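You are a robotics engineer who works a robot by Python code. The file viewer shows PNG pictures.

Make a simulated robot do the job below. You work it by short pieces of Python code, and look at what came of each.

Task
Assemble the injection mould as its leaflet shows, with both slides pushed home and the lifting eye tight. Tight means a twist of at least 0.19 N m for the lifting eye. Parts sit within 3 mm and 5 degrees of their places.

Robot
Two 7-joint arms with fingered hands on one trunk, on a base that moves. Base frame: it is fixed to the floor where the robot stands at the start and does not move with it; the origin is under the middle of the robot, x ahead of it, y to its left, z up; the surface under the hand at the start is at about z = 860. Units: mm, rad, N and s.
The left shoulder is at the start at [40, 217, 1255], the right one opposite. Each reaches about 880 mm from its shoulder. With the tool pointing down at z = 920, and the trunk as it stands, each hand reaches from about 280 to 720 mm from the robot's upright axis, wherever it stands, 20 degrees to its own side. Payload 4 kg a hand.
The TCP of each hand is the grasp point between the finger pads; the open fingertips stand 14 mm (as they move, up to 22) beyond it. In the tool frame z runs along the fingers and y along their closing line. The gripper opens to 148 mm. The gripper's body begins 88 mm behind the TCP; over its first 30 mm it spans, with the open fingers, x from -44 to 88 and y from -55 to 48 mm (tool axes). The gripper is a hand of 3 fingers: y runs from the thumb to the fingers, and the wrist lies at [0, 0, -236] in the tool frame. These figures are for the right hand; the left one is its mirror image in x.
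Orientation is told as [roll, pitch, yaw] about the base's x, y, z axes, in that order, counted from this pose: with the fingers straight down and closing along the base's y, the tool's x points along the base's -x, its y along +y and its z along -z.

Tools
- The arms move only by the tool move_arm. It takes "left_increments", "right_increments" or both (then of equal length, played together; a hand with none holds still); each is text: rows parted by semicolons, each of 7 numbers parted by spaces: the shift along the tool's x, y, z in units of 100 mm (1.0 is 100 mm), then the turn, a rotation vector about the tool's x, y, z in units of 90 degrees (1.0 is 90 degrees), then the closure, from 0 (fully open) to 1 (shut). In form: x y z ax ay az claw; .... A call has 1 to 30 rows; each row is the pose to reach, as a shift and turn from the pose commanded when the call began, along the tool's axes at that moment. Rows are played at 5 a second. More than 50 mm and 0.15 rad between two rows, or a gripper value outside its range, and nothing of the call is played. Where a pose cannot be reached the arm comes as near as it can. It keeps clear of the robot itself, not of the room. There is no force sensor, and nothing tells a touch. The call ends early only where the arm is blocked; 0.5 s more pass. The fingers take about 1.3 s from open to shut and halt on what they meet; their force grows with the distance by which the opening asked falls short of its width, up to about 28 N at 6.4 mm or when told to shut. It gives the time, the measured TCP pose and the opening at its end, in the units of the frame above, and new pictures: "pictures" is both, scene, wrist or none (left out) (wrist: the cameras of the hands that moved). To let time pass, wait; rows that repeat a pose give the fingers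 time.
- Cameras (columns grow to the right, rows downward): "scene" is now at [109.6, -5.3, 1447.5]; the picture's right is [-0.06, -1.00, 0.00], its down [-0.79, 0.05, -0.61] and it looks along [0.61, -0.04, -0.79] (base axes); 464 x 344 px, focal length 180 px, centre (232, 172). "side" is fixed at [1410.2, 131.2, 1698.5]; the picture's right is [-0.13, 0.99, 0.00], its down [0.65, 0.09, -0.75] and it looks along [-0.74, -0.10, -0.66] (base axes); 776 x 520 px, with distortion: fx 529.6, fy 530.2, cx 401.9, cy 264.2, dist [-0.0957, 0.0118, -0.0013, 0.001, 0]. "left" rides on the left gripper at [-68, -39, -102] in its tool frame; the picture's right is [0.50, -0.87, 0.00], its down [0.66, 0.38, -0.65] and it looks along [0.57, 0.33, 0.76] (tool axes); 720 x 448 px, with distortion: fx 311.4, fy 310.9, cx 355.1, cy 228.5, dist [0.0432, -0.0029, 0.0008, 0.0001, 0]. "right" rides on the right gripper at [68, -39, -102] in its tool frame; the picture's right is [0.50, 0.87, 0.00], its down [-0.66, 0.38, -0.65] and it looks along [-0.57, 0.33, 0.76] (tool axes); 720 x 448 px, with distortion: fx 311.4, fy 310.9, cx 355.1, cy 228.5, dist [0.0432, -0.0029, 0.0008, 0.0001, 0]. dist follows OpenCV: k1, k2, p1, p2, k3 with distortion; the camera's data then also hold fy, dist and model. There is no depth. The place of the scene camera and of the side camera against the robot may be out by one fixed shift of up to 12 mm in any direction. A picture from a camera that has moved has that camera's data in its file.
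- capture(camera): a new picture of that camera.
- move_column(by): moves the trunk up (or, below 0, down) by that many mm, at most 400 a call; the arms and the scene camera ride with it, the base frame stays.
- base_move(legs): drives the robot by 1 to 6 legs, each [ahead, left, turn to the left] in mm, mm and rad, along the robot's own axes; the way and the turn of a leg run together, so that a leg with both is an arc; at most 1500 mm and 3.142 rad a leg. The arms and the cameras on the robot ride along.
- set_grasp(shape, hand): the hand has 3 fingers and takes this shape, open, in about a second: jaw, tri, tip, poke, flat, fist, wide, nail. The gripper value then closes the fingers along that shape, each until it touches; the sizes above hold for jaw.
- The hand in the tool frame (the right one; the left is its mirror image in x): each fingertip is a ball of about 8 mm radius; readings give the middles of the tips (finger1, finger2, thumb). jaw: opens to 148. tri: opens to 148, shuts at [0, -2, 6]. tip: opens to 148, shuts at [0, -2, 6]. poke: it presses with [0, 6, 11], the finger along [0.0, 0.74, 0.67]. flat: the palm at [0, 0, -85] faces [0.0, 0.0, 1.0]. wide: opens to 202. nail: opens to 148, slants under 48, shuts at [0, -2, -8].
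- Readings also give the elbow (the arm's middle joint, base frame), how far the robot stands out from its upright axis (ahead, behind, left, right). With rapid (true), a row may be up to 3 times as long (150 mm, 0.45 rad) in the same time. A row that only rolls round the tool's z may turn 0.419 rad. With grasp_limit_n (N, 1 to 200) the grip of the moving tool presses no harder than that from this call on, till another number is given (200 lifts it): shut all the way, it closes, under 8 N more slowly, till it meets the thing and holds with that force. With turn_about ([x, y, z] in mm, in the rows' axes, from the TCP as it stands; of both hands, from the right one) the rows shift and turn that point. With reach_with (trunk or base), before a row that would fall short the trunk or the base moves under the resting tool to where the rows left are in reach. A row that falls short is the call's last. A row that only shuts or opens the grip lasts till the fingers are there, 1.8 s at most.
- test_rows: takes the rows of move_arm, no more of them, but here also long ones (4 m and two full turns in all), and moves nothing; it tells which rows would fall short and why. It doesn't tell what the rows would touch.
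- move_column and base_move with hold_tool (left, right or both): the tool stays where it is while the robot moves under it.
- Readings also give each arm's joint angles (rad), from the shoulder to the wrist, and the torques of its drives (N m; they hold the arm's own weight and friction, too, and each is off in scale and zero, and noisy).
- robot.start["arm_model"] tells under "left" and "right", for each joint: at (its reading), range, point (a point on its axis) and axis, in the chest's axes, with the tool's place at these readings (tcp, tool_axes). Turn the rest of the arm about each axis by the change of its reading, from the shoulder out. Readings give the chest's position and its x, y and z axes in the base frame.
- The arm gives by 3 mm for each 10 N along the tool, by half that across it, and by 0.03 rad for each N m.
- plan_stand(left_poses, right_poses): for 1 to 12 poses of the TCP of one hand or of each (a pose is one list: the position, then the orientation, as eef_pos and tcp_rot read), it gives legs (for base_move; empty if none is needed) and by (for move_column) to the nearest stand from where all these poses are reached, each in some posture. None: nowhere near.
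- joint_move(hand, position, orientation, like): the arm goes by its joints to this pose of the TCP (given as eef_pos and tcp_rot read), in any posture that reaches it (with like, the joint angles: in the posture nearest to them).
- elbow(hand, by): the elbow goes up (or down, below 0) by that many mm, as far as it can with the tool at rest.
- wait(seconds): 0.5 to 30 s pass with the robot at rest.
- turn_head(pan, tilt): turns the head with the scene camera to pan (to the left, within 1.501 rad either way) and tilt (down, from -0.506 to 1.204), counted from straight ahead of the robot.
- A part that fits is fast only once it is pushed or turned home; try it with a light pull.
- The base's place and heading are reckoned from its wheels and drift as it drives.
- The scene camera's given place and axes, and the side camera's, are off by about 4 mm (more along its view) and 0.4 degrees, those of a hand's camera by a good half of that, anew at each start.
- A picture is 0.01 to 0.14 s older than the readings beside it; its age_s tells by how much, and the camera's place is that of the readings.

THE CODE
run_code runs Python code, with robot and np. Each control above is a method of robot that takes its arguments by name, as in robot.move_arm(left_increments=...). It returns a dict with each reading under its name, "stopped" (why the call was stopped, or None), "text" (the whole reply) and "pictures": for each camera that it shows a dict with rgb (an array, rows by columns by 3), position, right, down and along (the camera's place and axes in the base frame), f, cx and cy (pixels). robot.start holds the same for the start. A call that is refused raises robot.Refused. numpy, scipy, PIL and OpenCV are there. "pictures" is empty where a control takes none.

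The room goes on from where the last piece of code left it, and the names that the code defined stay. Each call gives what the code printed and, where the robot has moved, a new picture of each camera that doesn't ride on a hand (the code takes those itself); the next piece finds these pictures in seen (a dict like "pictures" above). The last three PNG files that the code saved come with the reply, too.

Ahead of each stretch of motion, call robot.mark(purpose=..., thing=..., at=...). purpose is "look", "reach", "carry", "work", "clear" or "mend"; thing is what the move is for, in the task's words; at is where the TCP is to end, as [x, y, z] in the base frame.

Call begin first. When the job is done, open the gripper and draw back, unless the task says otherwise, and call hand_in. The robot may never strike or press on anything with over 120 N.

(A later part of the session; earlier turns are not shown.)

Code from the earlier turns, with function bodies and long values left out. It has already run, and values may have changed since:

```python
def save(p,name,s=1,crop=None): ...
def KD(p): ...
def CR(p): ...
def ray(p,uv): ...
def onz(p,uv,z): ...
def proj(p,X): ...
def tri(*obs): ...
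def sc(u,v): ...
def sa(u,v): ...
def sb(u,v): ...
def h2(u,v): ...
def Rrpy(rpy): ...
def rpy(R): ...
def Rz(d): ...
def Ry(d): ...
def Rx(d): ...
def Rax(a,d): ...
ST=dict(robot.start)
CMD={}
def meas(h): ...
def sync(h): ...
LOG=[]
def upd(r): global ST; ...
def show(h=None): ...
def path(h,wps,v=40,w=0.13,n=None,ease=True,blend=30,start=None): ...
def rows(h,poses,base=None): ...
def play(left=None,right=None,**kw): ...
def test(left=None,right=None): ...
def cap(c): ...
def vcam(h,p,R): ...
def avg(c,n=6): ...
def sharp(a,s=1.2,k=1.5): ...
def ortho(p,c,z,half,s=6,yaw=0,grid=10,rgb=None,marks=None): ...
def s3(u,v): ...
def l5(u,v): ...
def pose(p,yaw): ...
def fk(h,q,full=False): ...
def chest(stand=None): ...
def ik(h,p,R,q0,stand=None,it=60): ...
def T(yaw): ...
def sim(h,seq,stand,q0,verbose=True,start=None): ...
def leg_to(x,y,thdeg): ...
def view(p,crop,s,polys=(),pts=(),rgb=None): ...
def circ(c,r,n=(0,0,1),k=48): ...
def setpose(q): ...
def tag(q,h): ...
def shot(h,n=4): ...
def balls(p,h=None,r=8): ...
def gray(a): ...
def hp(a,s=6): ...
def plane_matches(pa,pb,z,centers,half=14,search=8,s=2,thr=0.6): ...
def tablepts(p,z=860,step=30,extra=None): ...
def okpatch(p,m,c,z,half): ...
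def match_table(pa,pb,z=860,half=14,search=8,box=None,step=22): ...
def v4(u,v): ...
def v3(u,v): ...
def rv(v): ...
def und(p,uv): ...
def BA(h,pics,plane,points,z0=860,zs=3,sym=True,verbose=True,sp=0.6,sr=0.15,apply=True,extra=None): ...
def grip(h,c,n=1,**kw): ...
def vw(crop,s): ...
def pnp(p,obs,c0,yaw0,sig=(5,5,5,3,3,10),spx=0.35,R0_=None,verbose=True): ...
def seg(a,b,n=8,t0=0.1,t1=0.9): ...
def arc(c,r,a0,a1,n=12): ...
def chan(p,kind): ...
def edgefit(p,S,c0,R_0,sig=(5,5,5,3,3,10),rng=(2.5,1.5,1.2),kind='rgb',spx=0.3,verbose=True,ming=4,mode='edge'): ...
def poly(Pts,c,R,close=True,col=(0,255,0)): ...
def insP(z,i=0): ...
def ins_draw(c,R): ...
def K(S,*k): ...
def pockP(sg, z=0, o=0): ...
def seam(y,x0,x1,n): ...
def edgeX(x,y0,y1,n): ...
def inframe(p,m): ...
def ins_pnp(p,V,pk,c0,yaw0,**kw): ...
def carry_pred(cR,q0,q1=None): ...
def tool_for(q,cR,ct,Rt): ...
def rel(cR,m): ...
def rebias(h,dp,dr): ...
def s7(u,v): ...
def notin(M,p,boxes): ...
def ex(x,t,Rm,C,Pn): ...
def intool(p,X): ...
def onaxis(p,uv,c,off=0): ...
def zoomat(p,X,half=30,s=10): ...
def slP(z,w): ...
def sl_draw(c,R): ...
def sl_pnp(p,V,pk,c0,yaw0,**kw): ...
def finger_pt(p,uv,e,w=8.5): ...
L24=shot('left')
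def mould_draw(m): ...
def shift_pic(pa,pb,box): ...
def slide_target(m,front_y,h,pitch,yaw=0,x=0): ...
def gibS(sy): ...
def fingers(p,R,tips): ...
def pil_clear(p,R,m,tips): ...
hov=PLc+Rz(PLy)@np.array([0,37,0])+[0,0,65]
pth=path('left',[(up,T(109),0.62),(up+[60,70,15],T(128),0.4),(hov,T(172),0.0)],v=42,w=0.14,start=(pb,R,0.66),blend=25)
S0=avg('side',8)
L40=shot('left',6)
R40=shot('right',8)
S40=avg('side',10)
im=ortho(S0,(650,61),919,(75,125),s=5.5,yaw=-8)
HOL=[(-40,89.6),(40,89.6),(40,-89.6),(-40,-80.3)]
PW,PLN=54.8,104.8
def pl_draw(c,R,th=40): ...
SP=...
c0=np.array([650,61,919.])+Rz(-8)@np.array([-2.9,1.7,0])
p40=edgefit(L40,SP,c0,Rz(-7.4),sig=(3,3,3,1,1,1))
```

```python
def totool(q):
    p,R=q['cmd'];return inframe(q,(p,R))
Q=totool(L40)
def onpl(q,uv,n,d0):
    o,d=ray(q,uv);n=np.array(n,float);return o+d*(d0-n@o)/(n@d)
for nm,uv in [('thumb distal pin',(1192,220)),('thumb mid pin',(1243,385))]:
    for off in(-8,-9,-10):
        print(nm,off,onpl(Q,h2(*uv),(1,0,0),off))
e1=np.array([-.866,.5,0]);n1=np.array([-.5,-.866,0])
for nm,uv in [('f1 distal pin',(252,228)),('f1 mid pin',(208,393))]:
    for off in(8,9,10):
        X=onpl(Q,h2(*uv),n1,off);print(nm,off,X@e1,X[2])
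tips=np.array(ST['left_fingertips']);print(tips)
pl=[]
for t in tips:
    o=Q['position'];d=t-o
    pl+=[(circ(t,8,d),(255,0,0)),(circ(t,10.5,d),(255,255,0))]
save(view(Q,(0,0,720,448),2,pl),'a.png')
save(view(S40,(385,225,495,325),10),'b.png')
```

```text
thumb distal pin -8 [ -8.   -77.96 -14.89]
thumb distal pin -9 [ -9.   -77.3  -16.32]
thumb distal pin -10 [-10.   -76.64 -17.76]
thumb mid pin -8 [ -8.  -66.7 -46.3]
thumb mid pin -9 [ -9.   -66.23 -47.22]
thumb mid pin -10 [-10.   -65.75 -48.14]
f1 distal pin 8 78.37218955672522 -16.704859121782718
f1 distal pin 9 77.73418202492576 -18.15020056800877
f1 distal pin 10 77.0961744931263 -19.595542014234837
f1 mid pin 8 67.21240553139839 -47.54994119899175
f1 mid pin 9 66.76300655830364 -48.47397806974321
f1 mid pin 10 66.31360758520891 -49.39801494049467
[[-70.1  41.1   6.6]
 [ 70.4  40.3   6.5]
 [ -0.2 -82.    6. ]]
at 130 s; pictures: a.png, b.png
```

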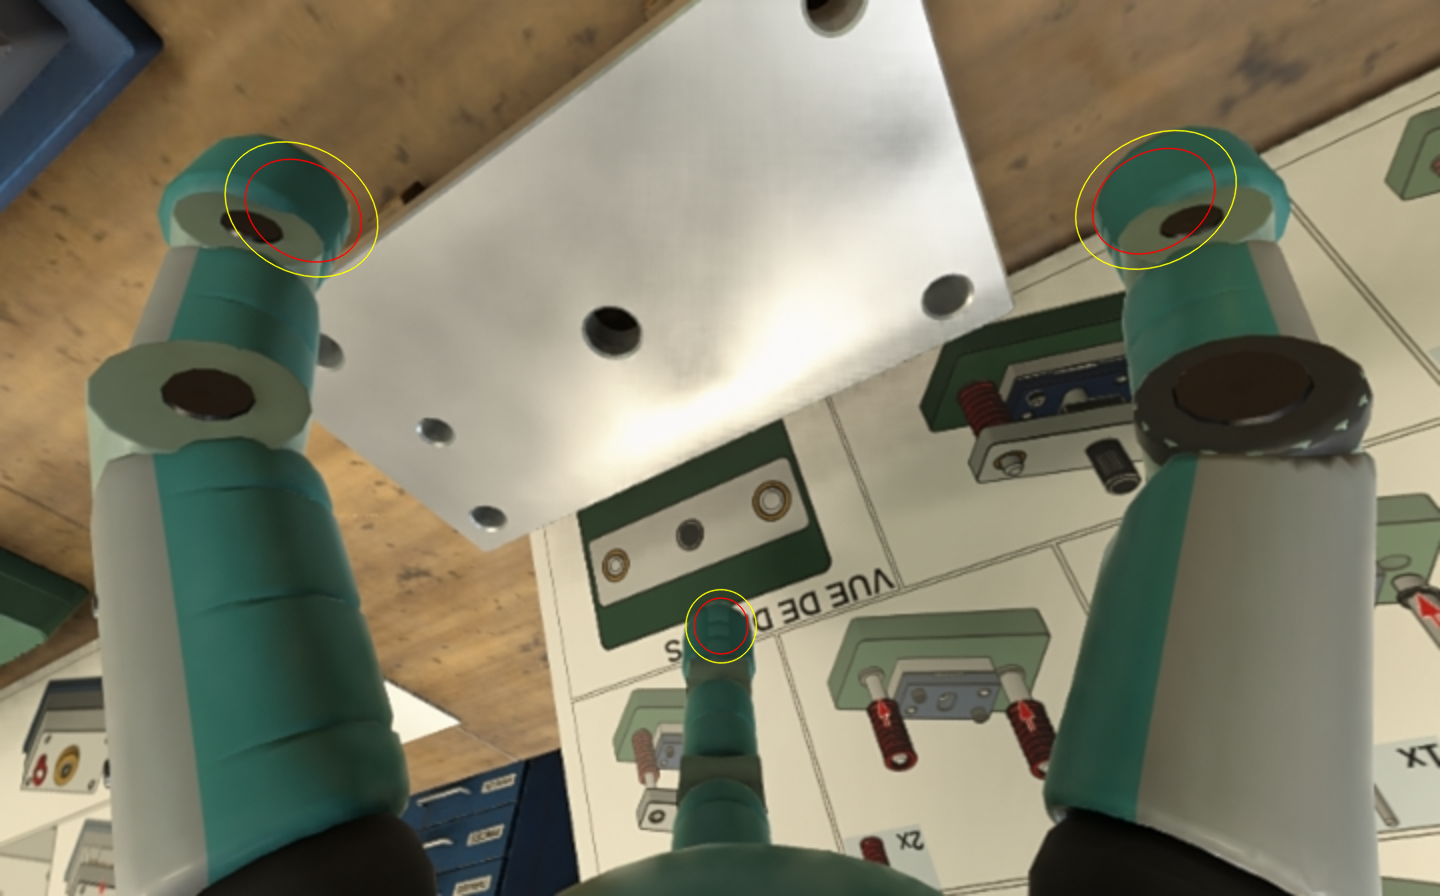

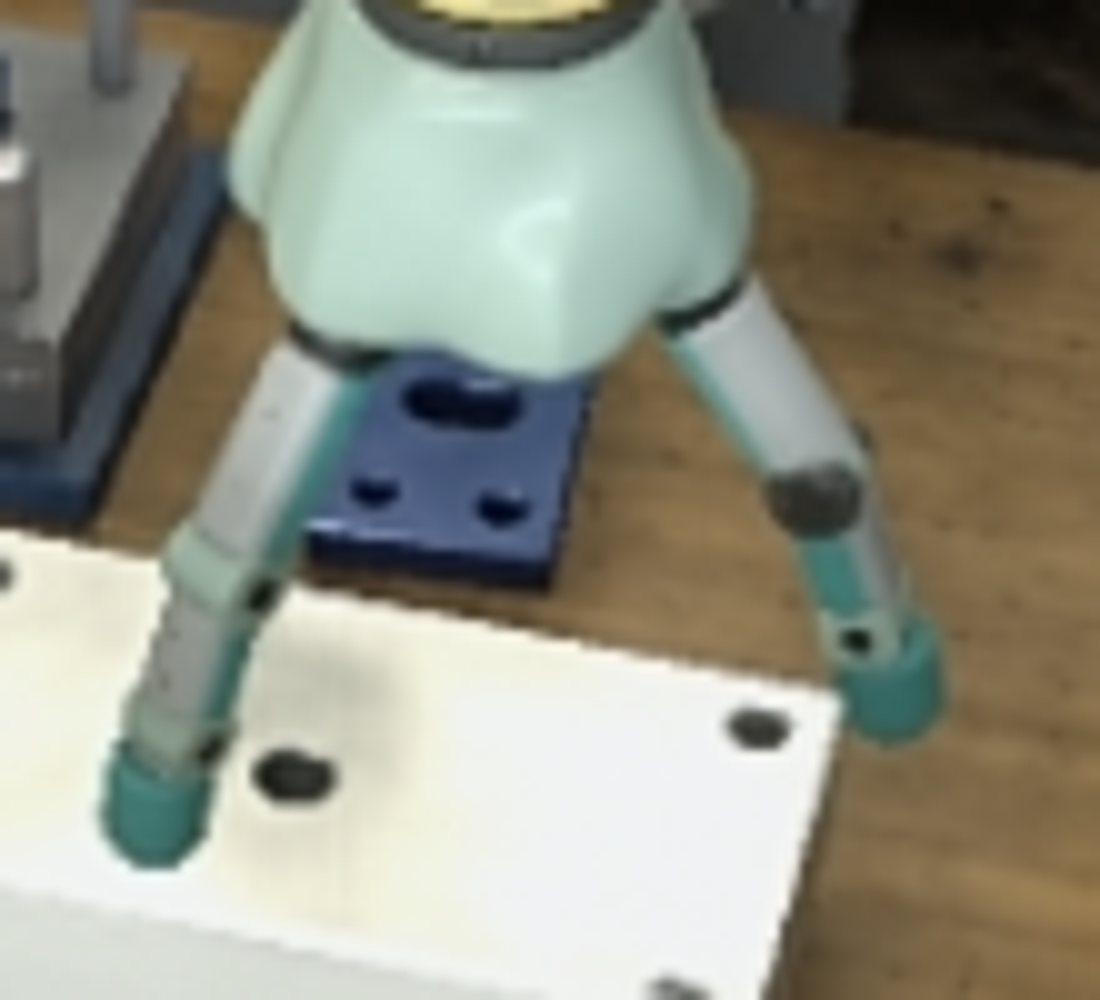

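```python
pf=(p40[0],Rz(-7.39))
for uv in [(1012,273),(1230,170),(1438,68)]: 
    X=onz(L40,h2(*uv),860);print('leaflet foot in plate frame',pf[1].T@(X-pf[0]))
for uv in [(303,296),(582,352)]: print('top',pf[1].T@(onz(S0,uv,1128)-pf[0]))
gp=pf[0]+pf[1]@np.array([0,39.5,-10]);gR=T(172.6)
print(gp)
pth=path('left',[(gp+[0,0,38],gR,0.0),(gp,gR,0.0)],v=18,n=7,blend=10)
print(np.array([q[0] for q in pth]))
```

```text
leaflet foot in plate frame [ 80.14 118.71 -59.11]
leaflet foot in plate frame [ 80.7  187.96 -59.11]
leaflet foot in plate frame [ 79.96 239.63 -59.11]
top [ 232.4  -130.23  208.89]
top [234.46 286.07 208.89]
[653.08 101.91 909.11]
[[654.87  98.22 978.98]
 [654.27  99.47 968.22]
 [653.48 101.1  953.88]
 [653.09 101.89 939.48]
 [653.08 101.91 925.02]
 [653.08 101.91 914.17]
 [653.08 101.91 909.11]]
at 130 s; pictures: none, as the robot has not moved
```

```python
robot.mark(purpose='reach',thing='top plate',at=gp.round().tolist())
r=play(left=pth)
show('left');print(ST['left_joint torques'],ST['left_fingertips'])
L41=shot('left',6)
save(view(L41,(0,0,720,448),2,pl_draw(*p40)),'a.png')
```

```text
left pos [652.8  98.7 909.9] rpy [0.06, -0.23, 172.17] w 148.1 cmd-meas [ 0.28  3.21 -0.79] q [1.28, 0.44, -1.36, 1.17, -2.44, 1.87, 1.68] elb [440.3, 288.6, 1162.1]
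t 131.7 stopped None base [29.2, -3.9, -0.136] chest [34.5, -6.2, 1253.4]
[19.68, 1.31, 5.88, 2.24, -0.11, -0.11, -0.01] [[-70.1, 41.1, 6.6], [70.4, 40.3, 6.5], [-0.2, -82.0, 6.0]]
shot left cmd [653.08 101.91 909.11] meas-cmd [-0.28 -3.21  0.79] pic-cmd [ 1.92 -1.14 -1.01] rot [-0.03, 0.23, -0.43] [0.05, 0.23, -0.35] w 148.1
at 132 s; pictures: scene, side, a.png
```

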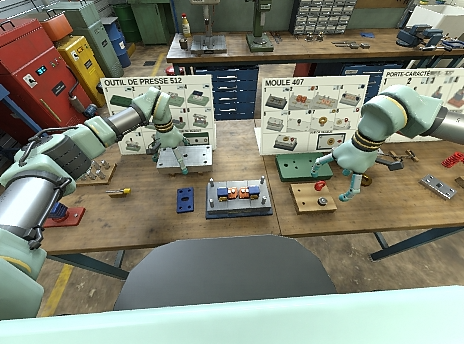

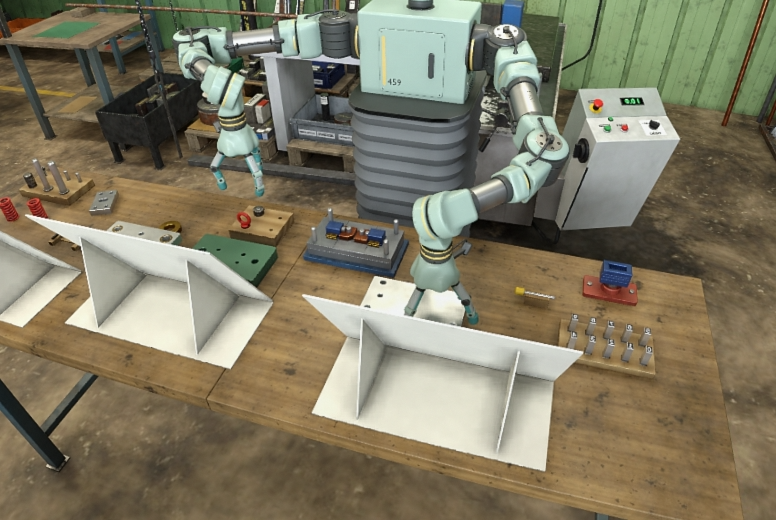

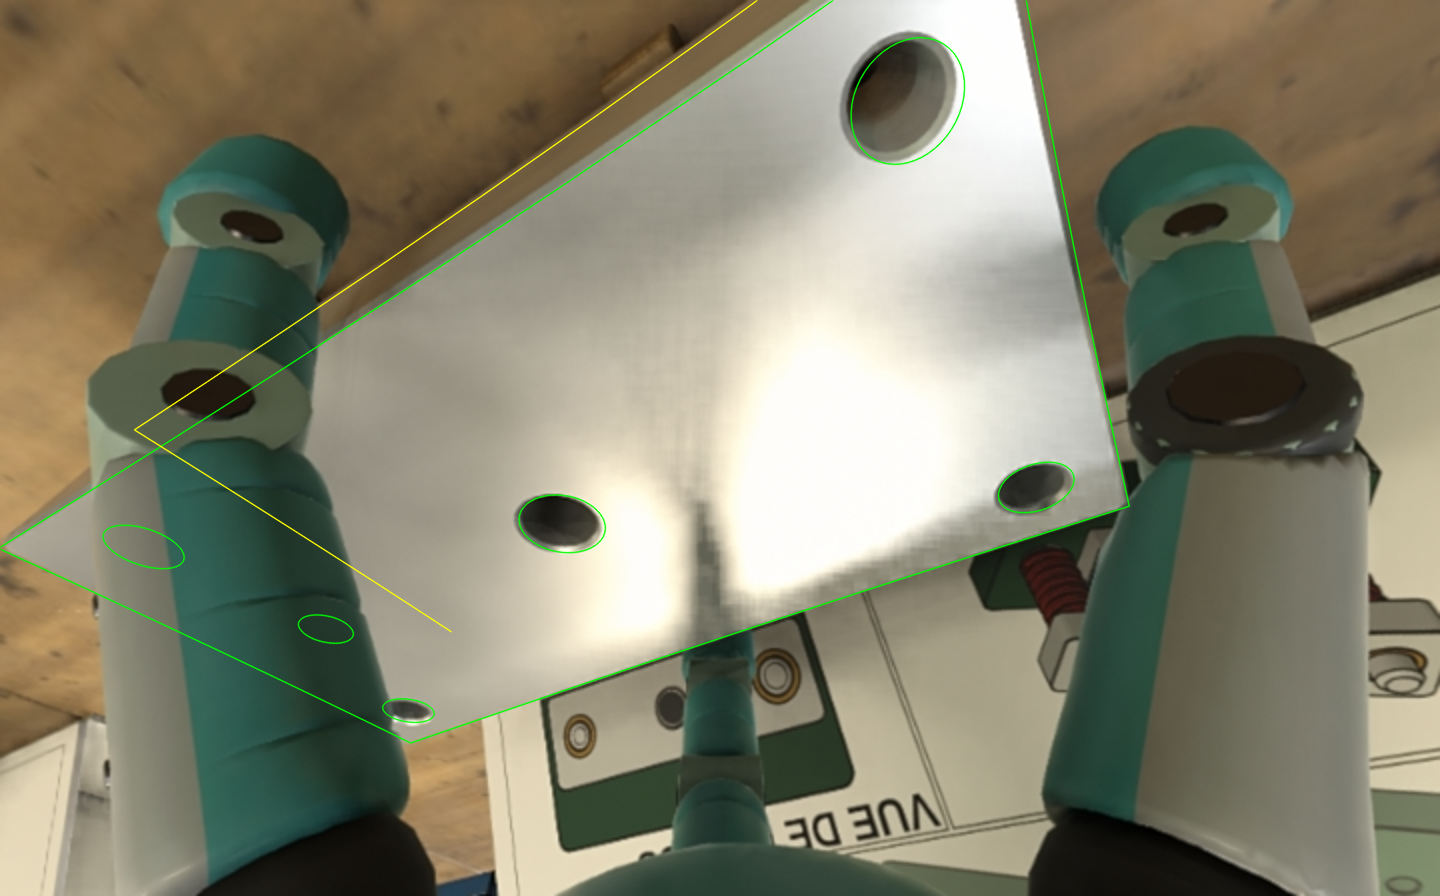

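```python
SP2=seg((PW,-95,0),(PW,-25,0),6)+seg((PW,22,0),(PW,100,0),8)+seg((-PW,8,0),(-PW,80,0),10)+seg((-48,PLN,0),(25,PLN,0),10)+seg((-PW,-PLN,0),(-35,-PLN,0),3,.2,.9)+arc((0,0,0),9.1,0,340,14)+arc((40,89.6,0),7.1,90,300,8)+arc((-40,89.6,0),7.1,0,340,14)
p41=edgefit(L41,SP2,*p40,sig=(3,3,3,1,1,1),rng=(6,3,1.5,1.2));print(np.round(edgefit.e,1))
tq_empty=np.array(ST['left_joint torques'])
r=grip('left',1.0,2,grasp_limit_n=200)
show('left');print(ST['left_joint torques'],ST['left_fingertips'])
L42=shot('left',6)
p42=edgefit(L42,SP2,*p41,sig=(3,3,3,1,1,1),rng=(6,3,1.5,1.2));print(np.round(edgefit.e,1))
save(view(L42,(0,0,720,448),2,pl_draw(*p42)),'a.png')
```

```text
fit c [647.43, 61.92, 919.13] rpy [0.14, 0.24, -7.14] sd [0.05, 0.02, 0.04, 0.05, 0.06, 0.04] n 59 / 73 rms 0.32
[ 0.1 -0.3  0.   0.   0.   0.  -0.1  0.2  0.2  0.3  0.3  0.1  0.1  0.1  nan  nan  nan  nan  nan  nan  nan  nan  nan  nan  0.2 -0.1 -0.1 -0.1  0.1 -0.1 -0.1
 -0.1 -0.2 -0.2  0.2  0.1 -0.6 -0.1 -0.2 -0.2  0.  -0.1 -0.1 -0.   0.3  0.  -0.   0.1 -0.  -0.  -0.6 -0.3  0.1  0.6  0.5  0.5  0.4 -0.4 -0.6  0.1 -0.2 -0.6
 -0.9  nan  nan  nan  nan -1.1 -0.5 -0.3  0.2  0.3  0.1]
left pos [655.4 101.4 908.1] rpy [-0.17, -0.17, 172.69] w 121.3 cmd-meas [-2.32  0.51  1.01] q [1.28, 0.44, -1.36, 1.17, -2.44, 1.88, 1.68] elb [440.3, 288.6, 1162.1]
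t 133.6 stopped None base [29.2, -3.8, -0.136] chest [33.4, -6.2, 1252.6]
[20.21, -1.05, 6.14, 3.28, 0.77, -0.2, -0.03] [[-62.0, 31.2, 5.4], [57.6, 29.6, 7.2], [0.5, -67.4, 7.1]]
shot left cmd [653.08 101.91 909.11] meas-cmd [ 2.32 -0.51 -1.01] pic-cmd [1.76 1.18 0.34] rot [0.19, 0.15, 0.09] [0.16, 0.11, 0.04] w 121.3
fit c [645.54, 60.31, 920.75] rpy [-0.1, 0.96, -7.67] sd [0.04, 0.04, 0.06, 0.05, 0.07, 0.04] n 52 / 73 rms 0.34
[ 0.1 -0.5  0.2  0.  -0.1 -0.1 -0.1  0.2  0.2 -0.1  0.1 -0.1 -0.   0.  -0.1  0.5  0.4  0.2  0.2  0.1  0.  -0.1 -0.1 -0.1  nan  nan  nan  nan  nan -0.2  0.6
  nan  0.   nan  nan  nan -0.1  0.   0.1  0.1  0.2 -0.  -0.2  0.   0.5  0.3  0.5  0.4  0.3 -0.1 -0.5  nan  nan  nan  0.6 -0.5  nan -0.2  0.9 -0.5  nan  nan
  nan  nan  nan  nan  0.6  nan  0.  -0.6 -0.3  1.   nan]
at 134 s; pictures: scene, side, a.png
```

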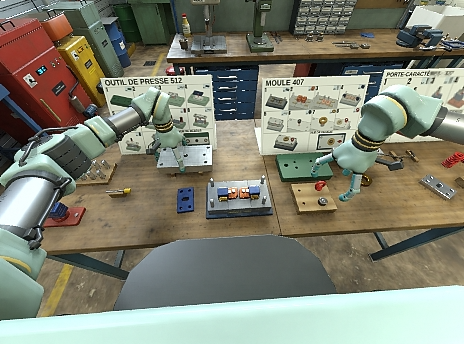

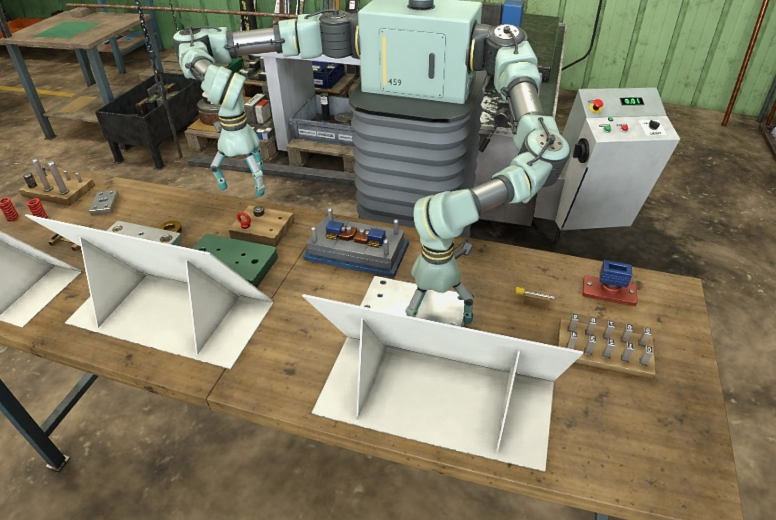

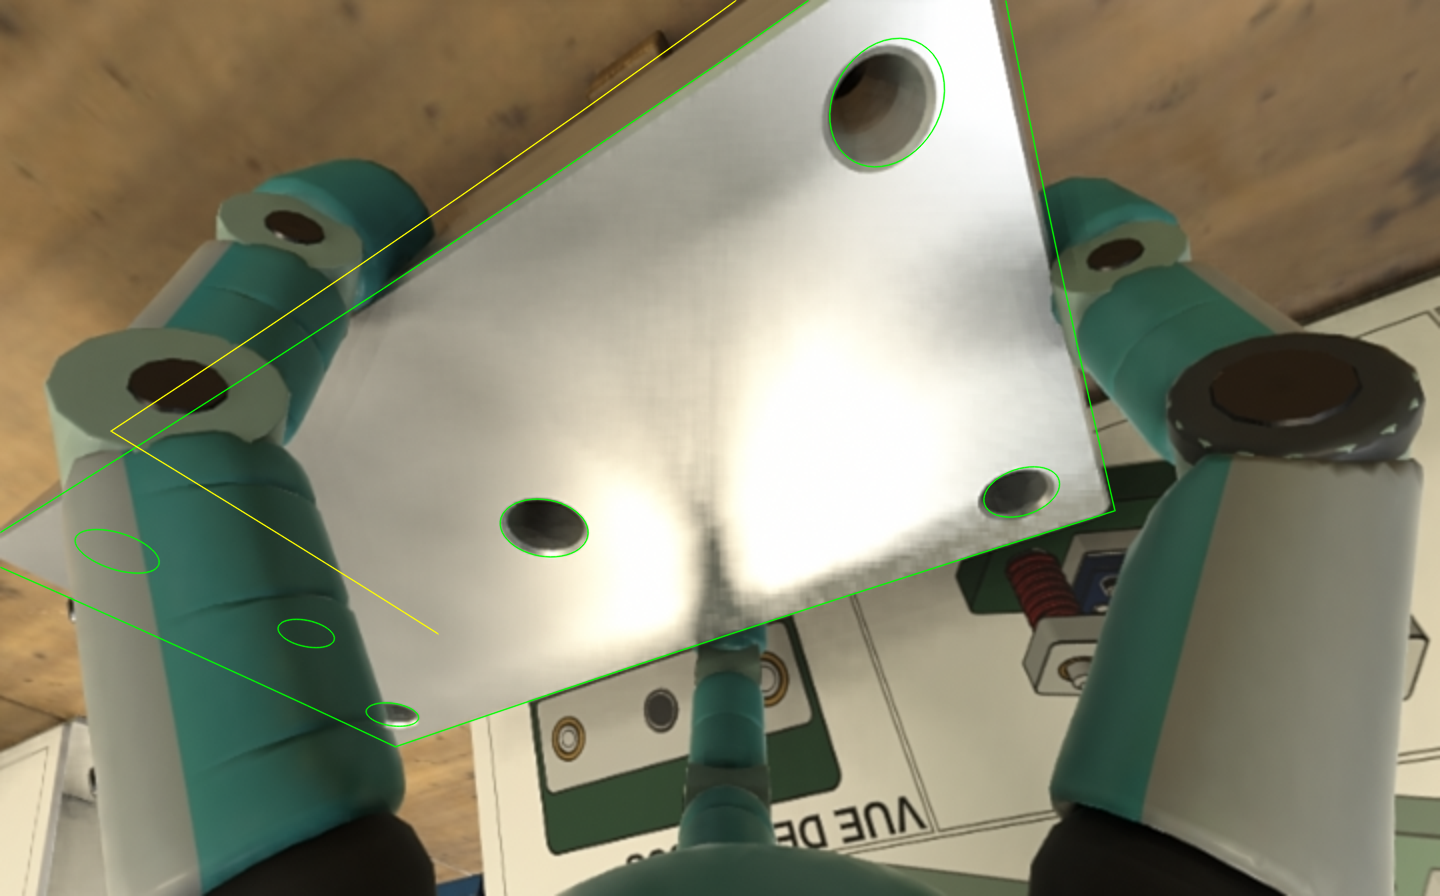

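```python
p,R=CMD['left']
robot.mark(purpose='carry',thing='top plate',at=[444,-67,940])
r=play(left=[(p+[-0.3,-0.5,4],R,1.0),(p+[-0.6,-1,11],R,1.0),(p+[-1,-1.5,19],R,1.0),(p+[-1.3,-2,25],R,1.0)])
show('left');print(ST['left_joint torques'],ST['left_fingertips'])
L43=shot('left',6);R43=shot('right',6)
save(L43,'a.png',2);save(view(R43,(340,350,480,448),9,pl_draw(*p40)),'b.png')
SC43=avg('scene',8);save(view(SC43,(140,120,240,190),12),'c.png')
```

```text
left pos [654.7  95.6 930.9] rpy [-1.09, -0.17, 172.63] w 117.4 cmd-meas [-2.92  4.31  3.21] q [1.33, 0.45, -1.38, 1.2, -2.44, 1.93, 1.69] elb [448.1, 288.1, 1177.5]
t 135.0 stopped None base [29.2, -3.9, -0.138] chest [36.9, -4.2, 1252.1]
[29.41, 0.91, 10.4, 3.04, 0.43, 0.08, -0.09] [[-60.2, 31.4, 7.5], [58.6, 30.1, 6.3], [0.2, -56.2, 8.3]]
shot left cmd [651.78  99.91 934.11] meas-cmd [ 2.92 -4.31 -3.21] pic-cmd [ 2.45 -2.68 -3.82] rot [1.1, 0.03, 0.03] [1.16, 0.15, -0.01] w 117.4
shot right cmd [ 375. -390. 1000.] meas-cmd [ 1.2 -2.  -0.1] pic-cmd [-0.33 -4.89 -0.88] rot [0.42, 0.17, 0.0] [0.34, 0.17, -0.03] w 95.9
at 135 s; pictures: scene, side, a.png, b.png, c.png
```

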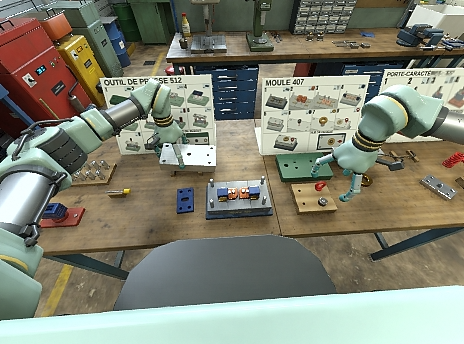

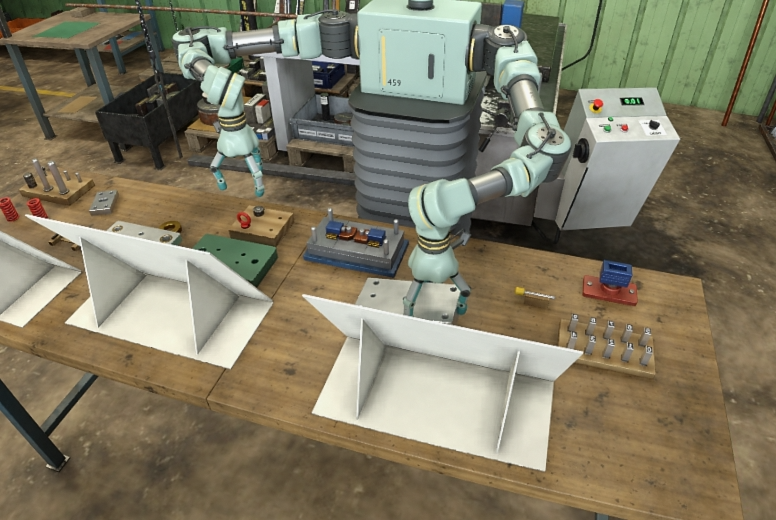

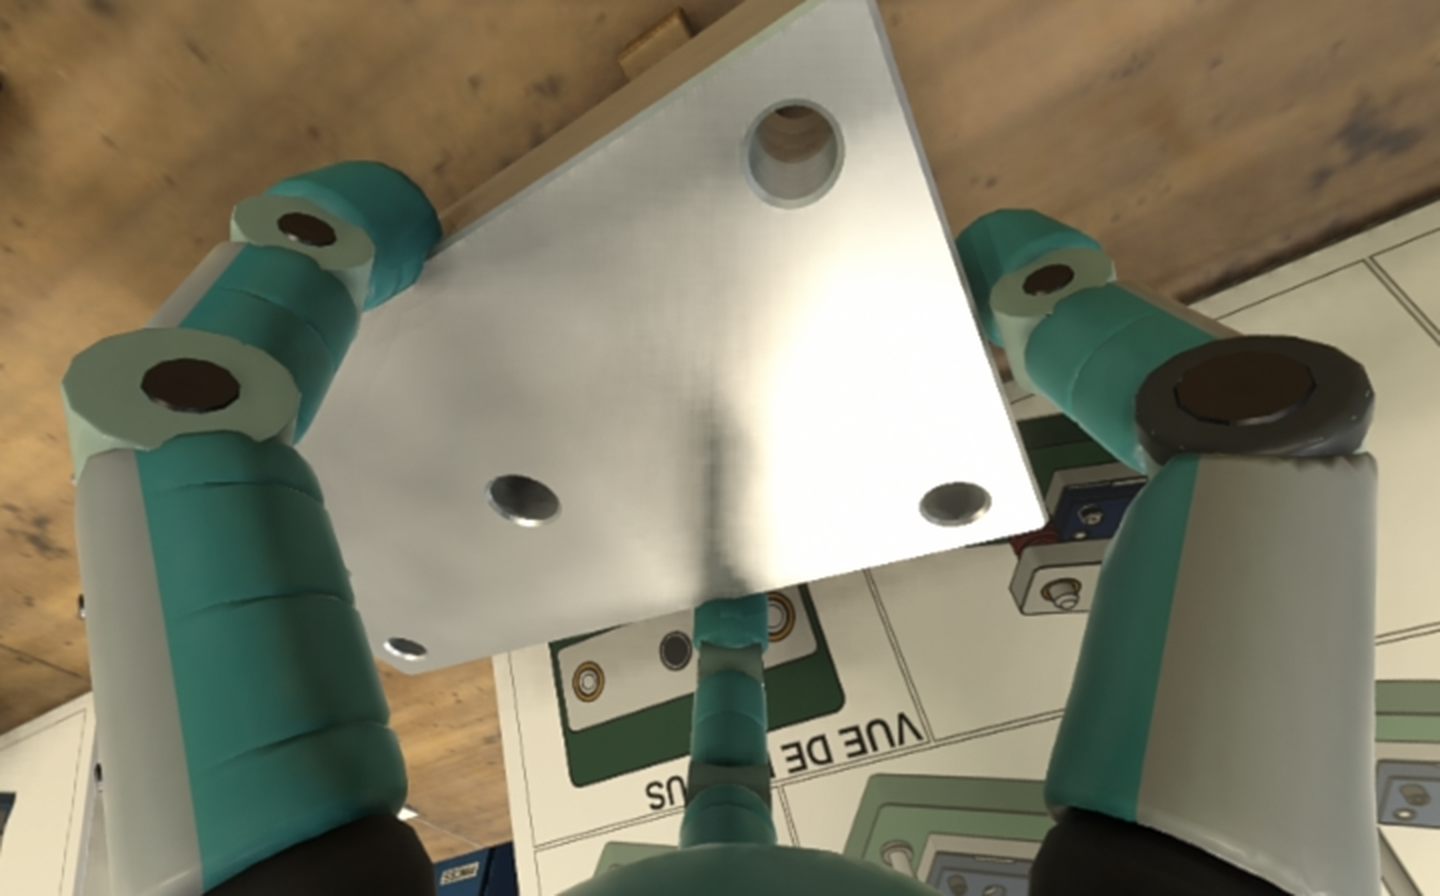

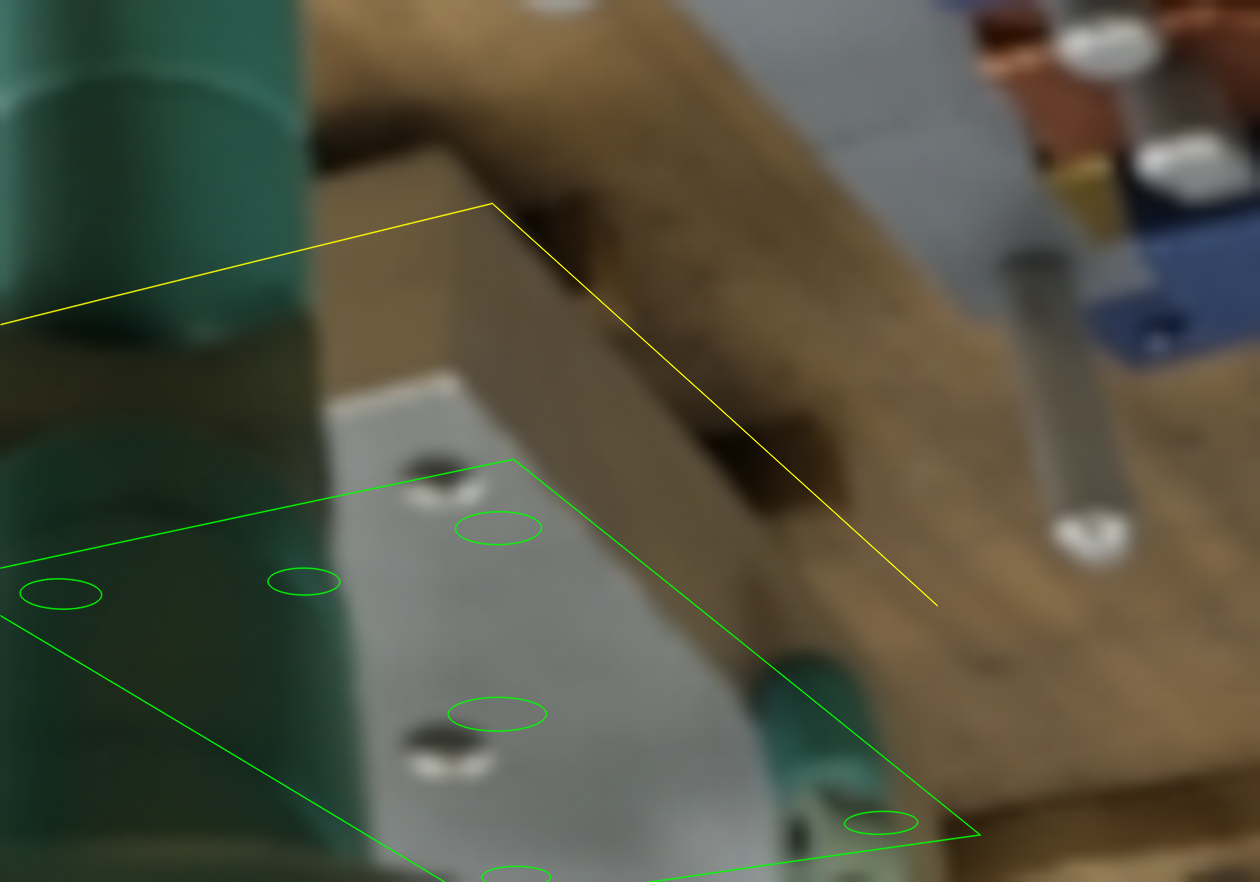

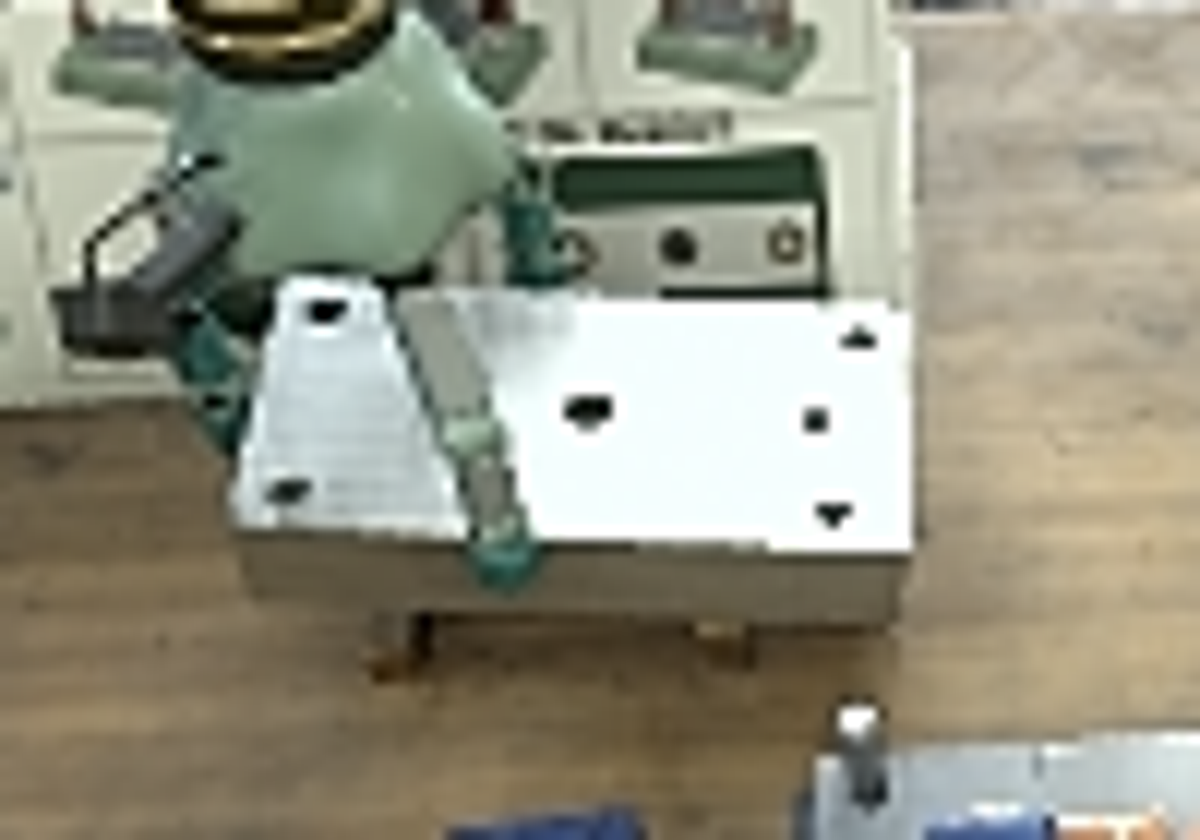

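```python
def usemeas(q):
    """camera pose from the commanded pose, corrected by a given shift/turn of the hand"""
    return q
obs=[((-40,89.6,0),h2(793,153)),((0,0,0),h2(523,500)),((40,89.6,0),h2(955,504)),((40,-89.6,0),h2(405,649)),((PW,PLN,0),h2(1047,524)),((PW,-PLN,0),h2(410,675))]
p43=pnp(L43,obs,p41[0]+[0,-10,15],-7.4,sig=(20,20,20,10,10,10),spx=0.6)
obs=[((-40,89.6,0),h2(880,108)),((0,0,0),h2(543,527)),((40,89.6,0),h2(1016,492)),((40,-89.6,0),h2(394,715)),((PW,PLN,0),h2(1110,510)),((PW,-PLN,0),h2(396,746))]
p42=pnp(L42,obs,p41[0],-7.4,sig=(20,20,20,10,10,10),spx=0.6)
for q,pp,tips in((L42,p42,LOG[-2]['left_fingertips']),(L43,p43,LOG[-1]['left_fingertips'])):
    p,R=q['cmd'];print('tips in plate frame',[np.round(pp[1].T@(p+R@np.array(t)-pp[0]),1).tolist() for t in tips])
save(view(L43,(0,0,720,448),2,pl_draw(*p43)),'a.png')
```

```text
pnp c [643.93  46.51 929.89] rpy [7.0, -0.13, -7.3] sd [0.2  0.13 0.38 0.13 0.38 0.09] res [-0.1, 0.4, -0.1, -0.2, -0.1, -1.2, 0.1, -0.5, 0.5, 0.7, -0.3, 0.5]
pnp c [645.83  59.67 919.81] rpy [-0.18, 0.48, -7.58] sd [0.17 0.1  0.33 0.13 0.34 0.08] res [-0.4, 0.3, 0.5, 0.3, 0.4, -0.2, -0.5, -0.5, 0.2, -0.2, -0.2, 0.1]
tips in plate frame [[-60.1, 11.5, -16.6], [59.5, 13.5, -17.4], [2.1, 110.3, -17.4]]
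tips in plate frame [[-59.3, 22.1, -5.9], [59.5, 23.3, -5.1], [1.3, 108.8, -17.5]]
at 135 s; pictures: a.png
```

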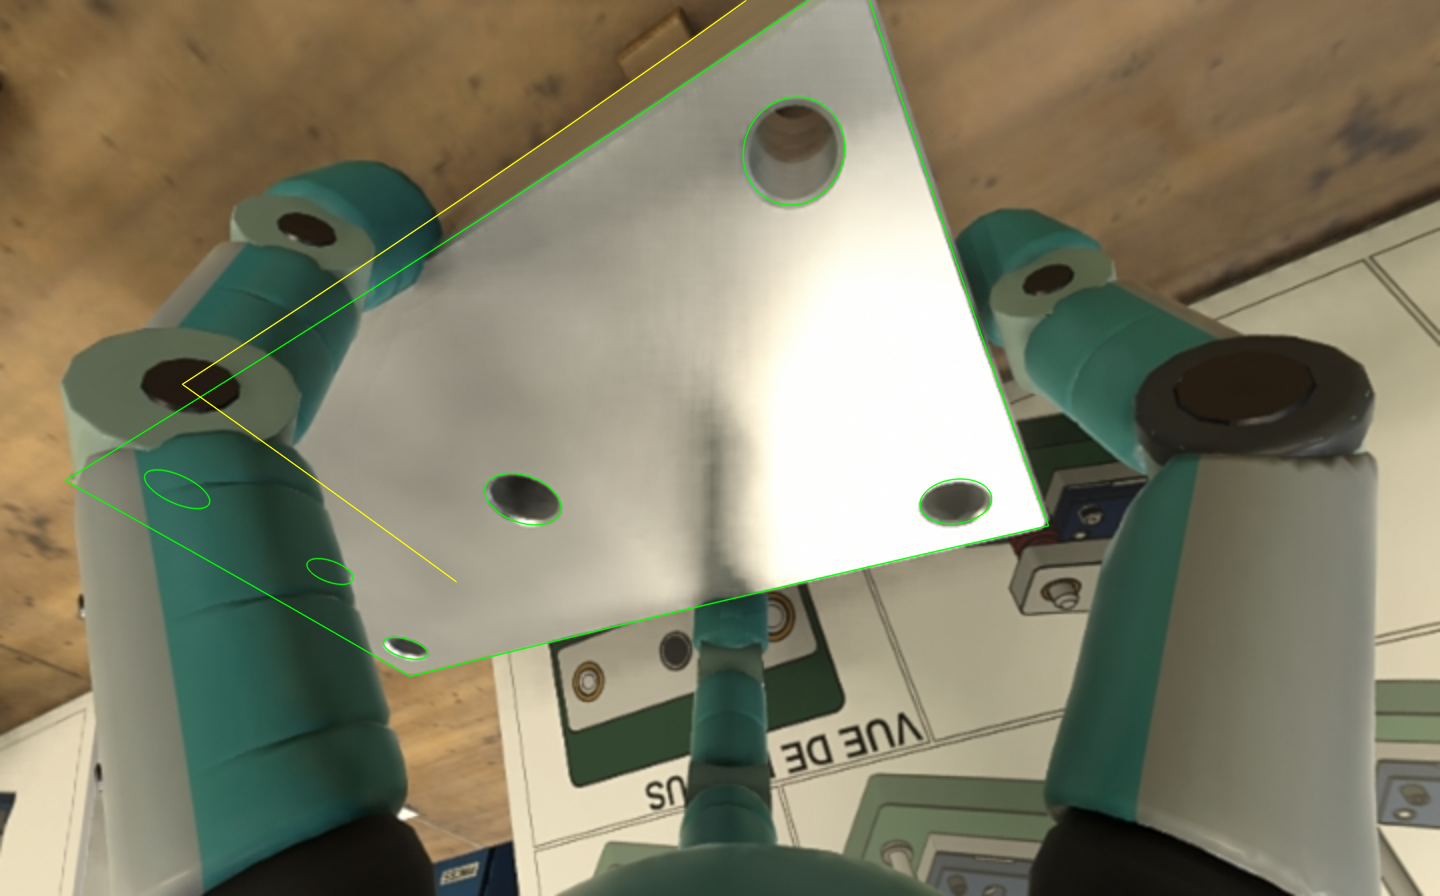

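```python
for q,uv,z in [(L43,(620,55),879),(L43,(683,10),879),(L41,(670,25),879),(L41,(603,80),879),(L40,(420,183),879),(L40,(403,192),879),(L40,(375,215),879)]:
    X=onz(q,h2(*uv),z);print(np.round(pf[1].T@(X-pf[0]),1))
# load on the left hand from the torques
q=np.array(ST['left_joint angles']);X,A,P_,Ax=fk('left',q,True)
J=np.array([np.r_[np.cross(a,X-p_)/1000,a] for a,p_ in zip(Ax,P_)])
dt=np.array(ST['left_joint torques'])-tq_empty
print('wrench (chest axes)',np.linalg.lstsq(J,dt,rcond=None)[0])
print('Fz only',[round(dt[i]/J[i,2],1) for i in range(4)],J[:,2])
```

```text
[-60.1  46.9 -40.1]
[-59.8  62.5 -40.1]
[-59.7  63.6 -40.1]
[-59.1  48.6 -40.1]
[-57.9 -37.7 -40.1]
[-58.7 -44.5 -40.1]
[-58.2 -58.  -40.1]
wrench (chest axes) [ 3.03 -0.37 17.68 -0.03  1.23 -0.15]
Fz only [np.float64(17.3), np.float64(59.1), np.float64(16.9), np.float64(12.7)] [ 0.56 -0.01  0.27  0.06 -0.   -0.    0.  ]
at 135 s; pictures: none, as the robot has not moved
```

```python
p,R=CMD['left']
piv=pf[0]+pf[1]@np.array([0,-59,-40.]);ax=pf[1]@np.array([1.,0,0])
rws=[]
for s in (0.2,0.5,0.8,1.0):
    D=rv(ax*np.radians(-7.0*s));rws.append((piv+D@(p-piv)+[0,0,-3.0*s],D@R,1.0))
print([x[0] for x in rws],np.degrees(rpy(rws[-1][1])))
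robot.mark(purpose='mend',thing='top plate',at=rws[-1][0].round().tolist())
r=play(left=rws)
show('left');print(ST['left_joint torques'],ST['left_fingertips'])
L44=shot('left',6);R44=shot('right',6)
save(L44,'a.png',2);save(view(R44,(340,350,480,448),9,pl_draw(*p40)),'b.png')
```

```text
[array([651.95, 101.21, 931.14]), array([652.19, 103.06, 926.63]), array([652.41, 104.78, 922.05]), array([652.55, 105.84, 918.96])] [  7.    0.  172.6]
left pos [654.5 104.4 917.2] rpy [6.36, -0.06, 172.63] w 117.9 cmd-meas [-1.95  1.44  1.76] q [1.26, 0.5, -1.28, 1.2, -2.37, 1.84, 1.66] elb [436.0, 310.1, 1161.5]
t 137.4 stopped None base [29.2, -3.8, -0.136] chest [37.0, -3.8, 1252.1]
[28.13, 1.55, 11.09, 4.61, 1.18, -0.02, -0.06] [[-60.2, 32.4, 7.2], [58.5, 30.9, 6.7], [0.2, -56.2, 8.3]]
shot left cmd [652.55 105.84 918.96] meas-cmd [ 1.95 -1.44 -1.76] pic-cmd [ 3.7  -2.43 -0.36] rot [0.64, -0.02, 0.03] [0.51, 0.08, 0.03] w 117.9
shot right cmd [ 375. -390. 1000.] meas-cmd [ 1.4 -1.6 -0.2] pic-cmd [-0.2  -4.4  -1.02] rot [0.42, 0.17, 0.0] [0.32, 0.2, -0.01] w 95.9
at 137 s; pictures: scene, side, a.png, b.png
```

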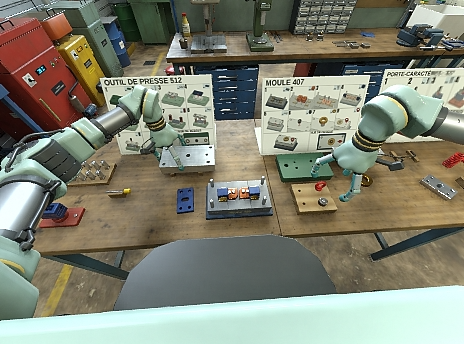

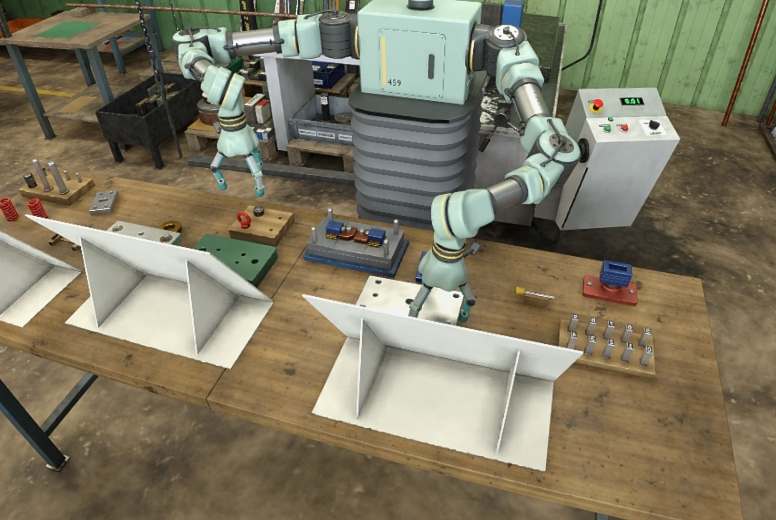

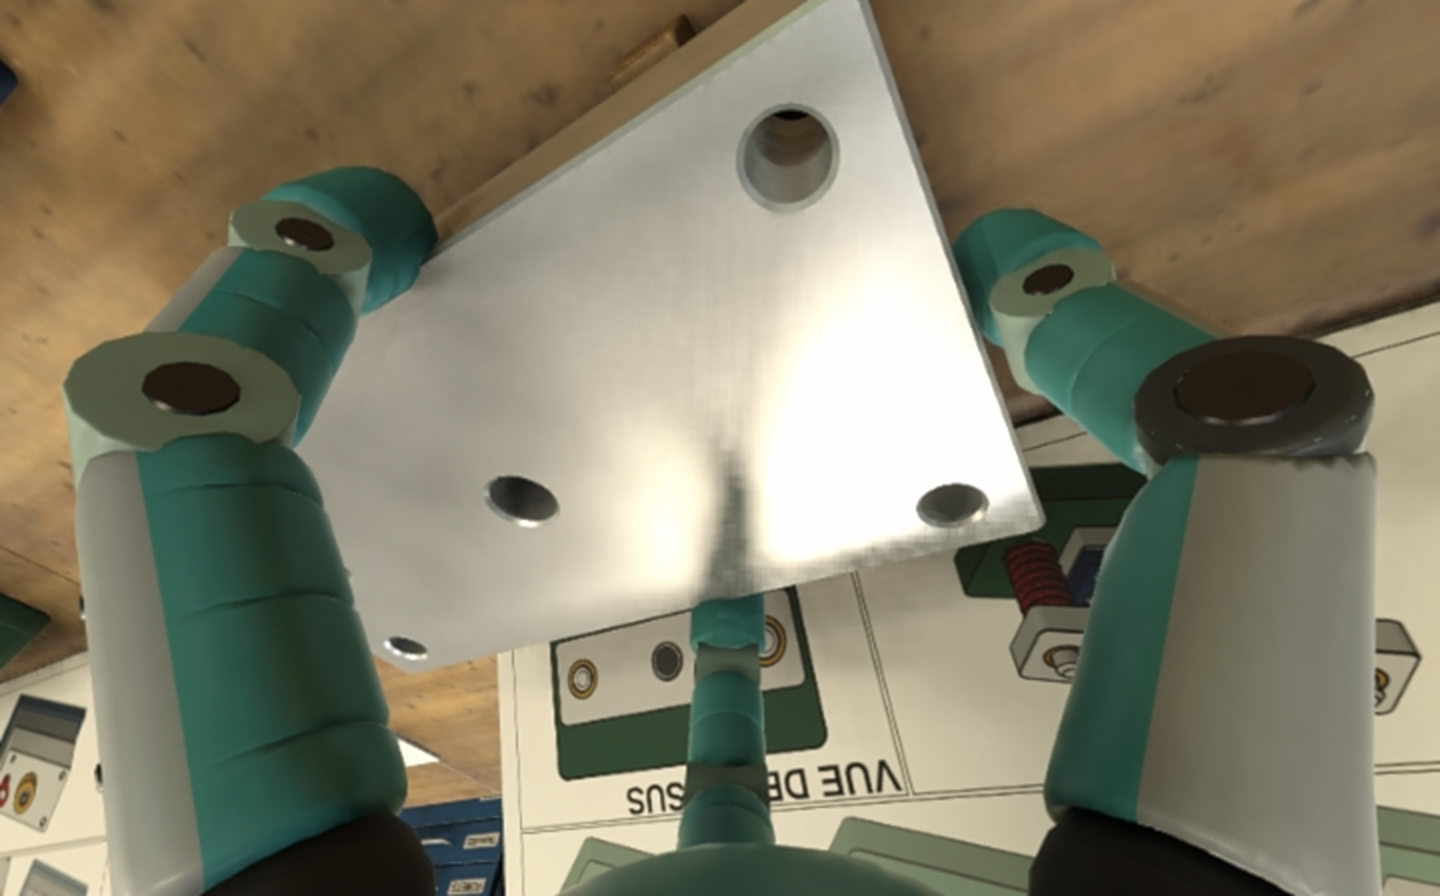

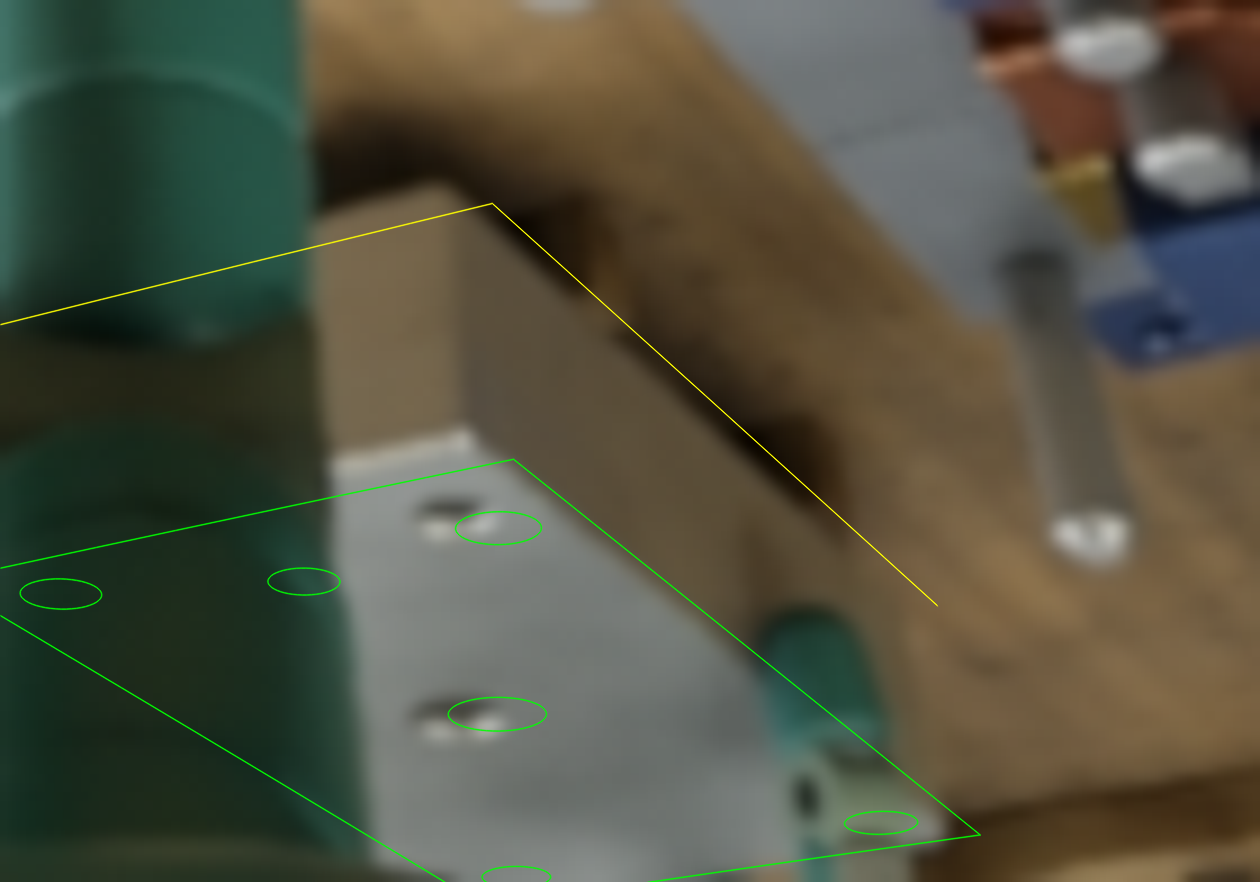

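```python
obs=[((-40,89.6,0),h2(788,158)),((0,0,0),h2(521,501)),((40,89.6,0),h2(952,505)),((40,-89.6,0),h2(405,648)),((PW,PLN,0),h2(1045,525)),((PW,-PLN,0),h2(410,674))]
p44=pnp(L44,obs,p41[0]+[0,-10,0],-7.4,sig=(20,20,20,10,10,10),spx=0.6)
pc=np.array([p44[0][0]+0.5,p44[0][1]+1.0,919.]);pR=Rz(-7.4)
GY=82
gL=pc+pR@np.array([0,GY,-10]);gRt=pc+pR@np.array([0,-GY,-10])
RL=T(172.6);RR_=T(-7.4)
print(gL,gRt)
mc=np.array([438.5,-106,947.])
pL=mc+pR@np.array([0,GY,-10]);pRt=mc+pR@np.array([0,-GY,-10])
up_=np.array([0,0,1.])
lp=[(gL,RL,0),(gL,RL,0),(gL,RL,0),(gL,RL,0),(gL+up_*85,RL,0),(pL+up_*55,RL,0),(pL,RL,0)]
rp=[(np.array([480,-250,1000.]),T(10),0),(gRt+up_*70,RR_,0),(gRt+up_*30,RR_,0),(gRt,RR_,0),(gRt+up_*85,RR_,0),(pRt+up_*55,RR_,0),(pRt,RR_,0)]
test(left=lp,right=rp)
```

```text
pnp c [644.69  51.68 921.53] rpy [0.24, 0.35, -7.2] sd [0.2  0.16 0.37 0.13 0.37 0.08] res [-0.0, 0.2, -0.1, 0.1, 0.0, -1.0, 0.1, -0.4, 0.1, 0.7, -0.1, 0.3]
[655.75 134.   909.  ] [634.63 -28.64 909.  ]
every row is in reach
left fingertips at the last pose, as now bent (base frame): [[386.0, -51.0, 929.0], [504.0, -66.0, 929.0], [457.0, 29.0, 928.0]]
right fingertips at the last pose, as now bent (base frame): [[385.0, -155.0, 931.0], [480.0, -167.0, 931.0], [422.0, -244.0, 931.0]]
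at 137 s; pictures: scene, side
```

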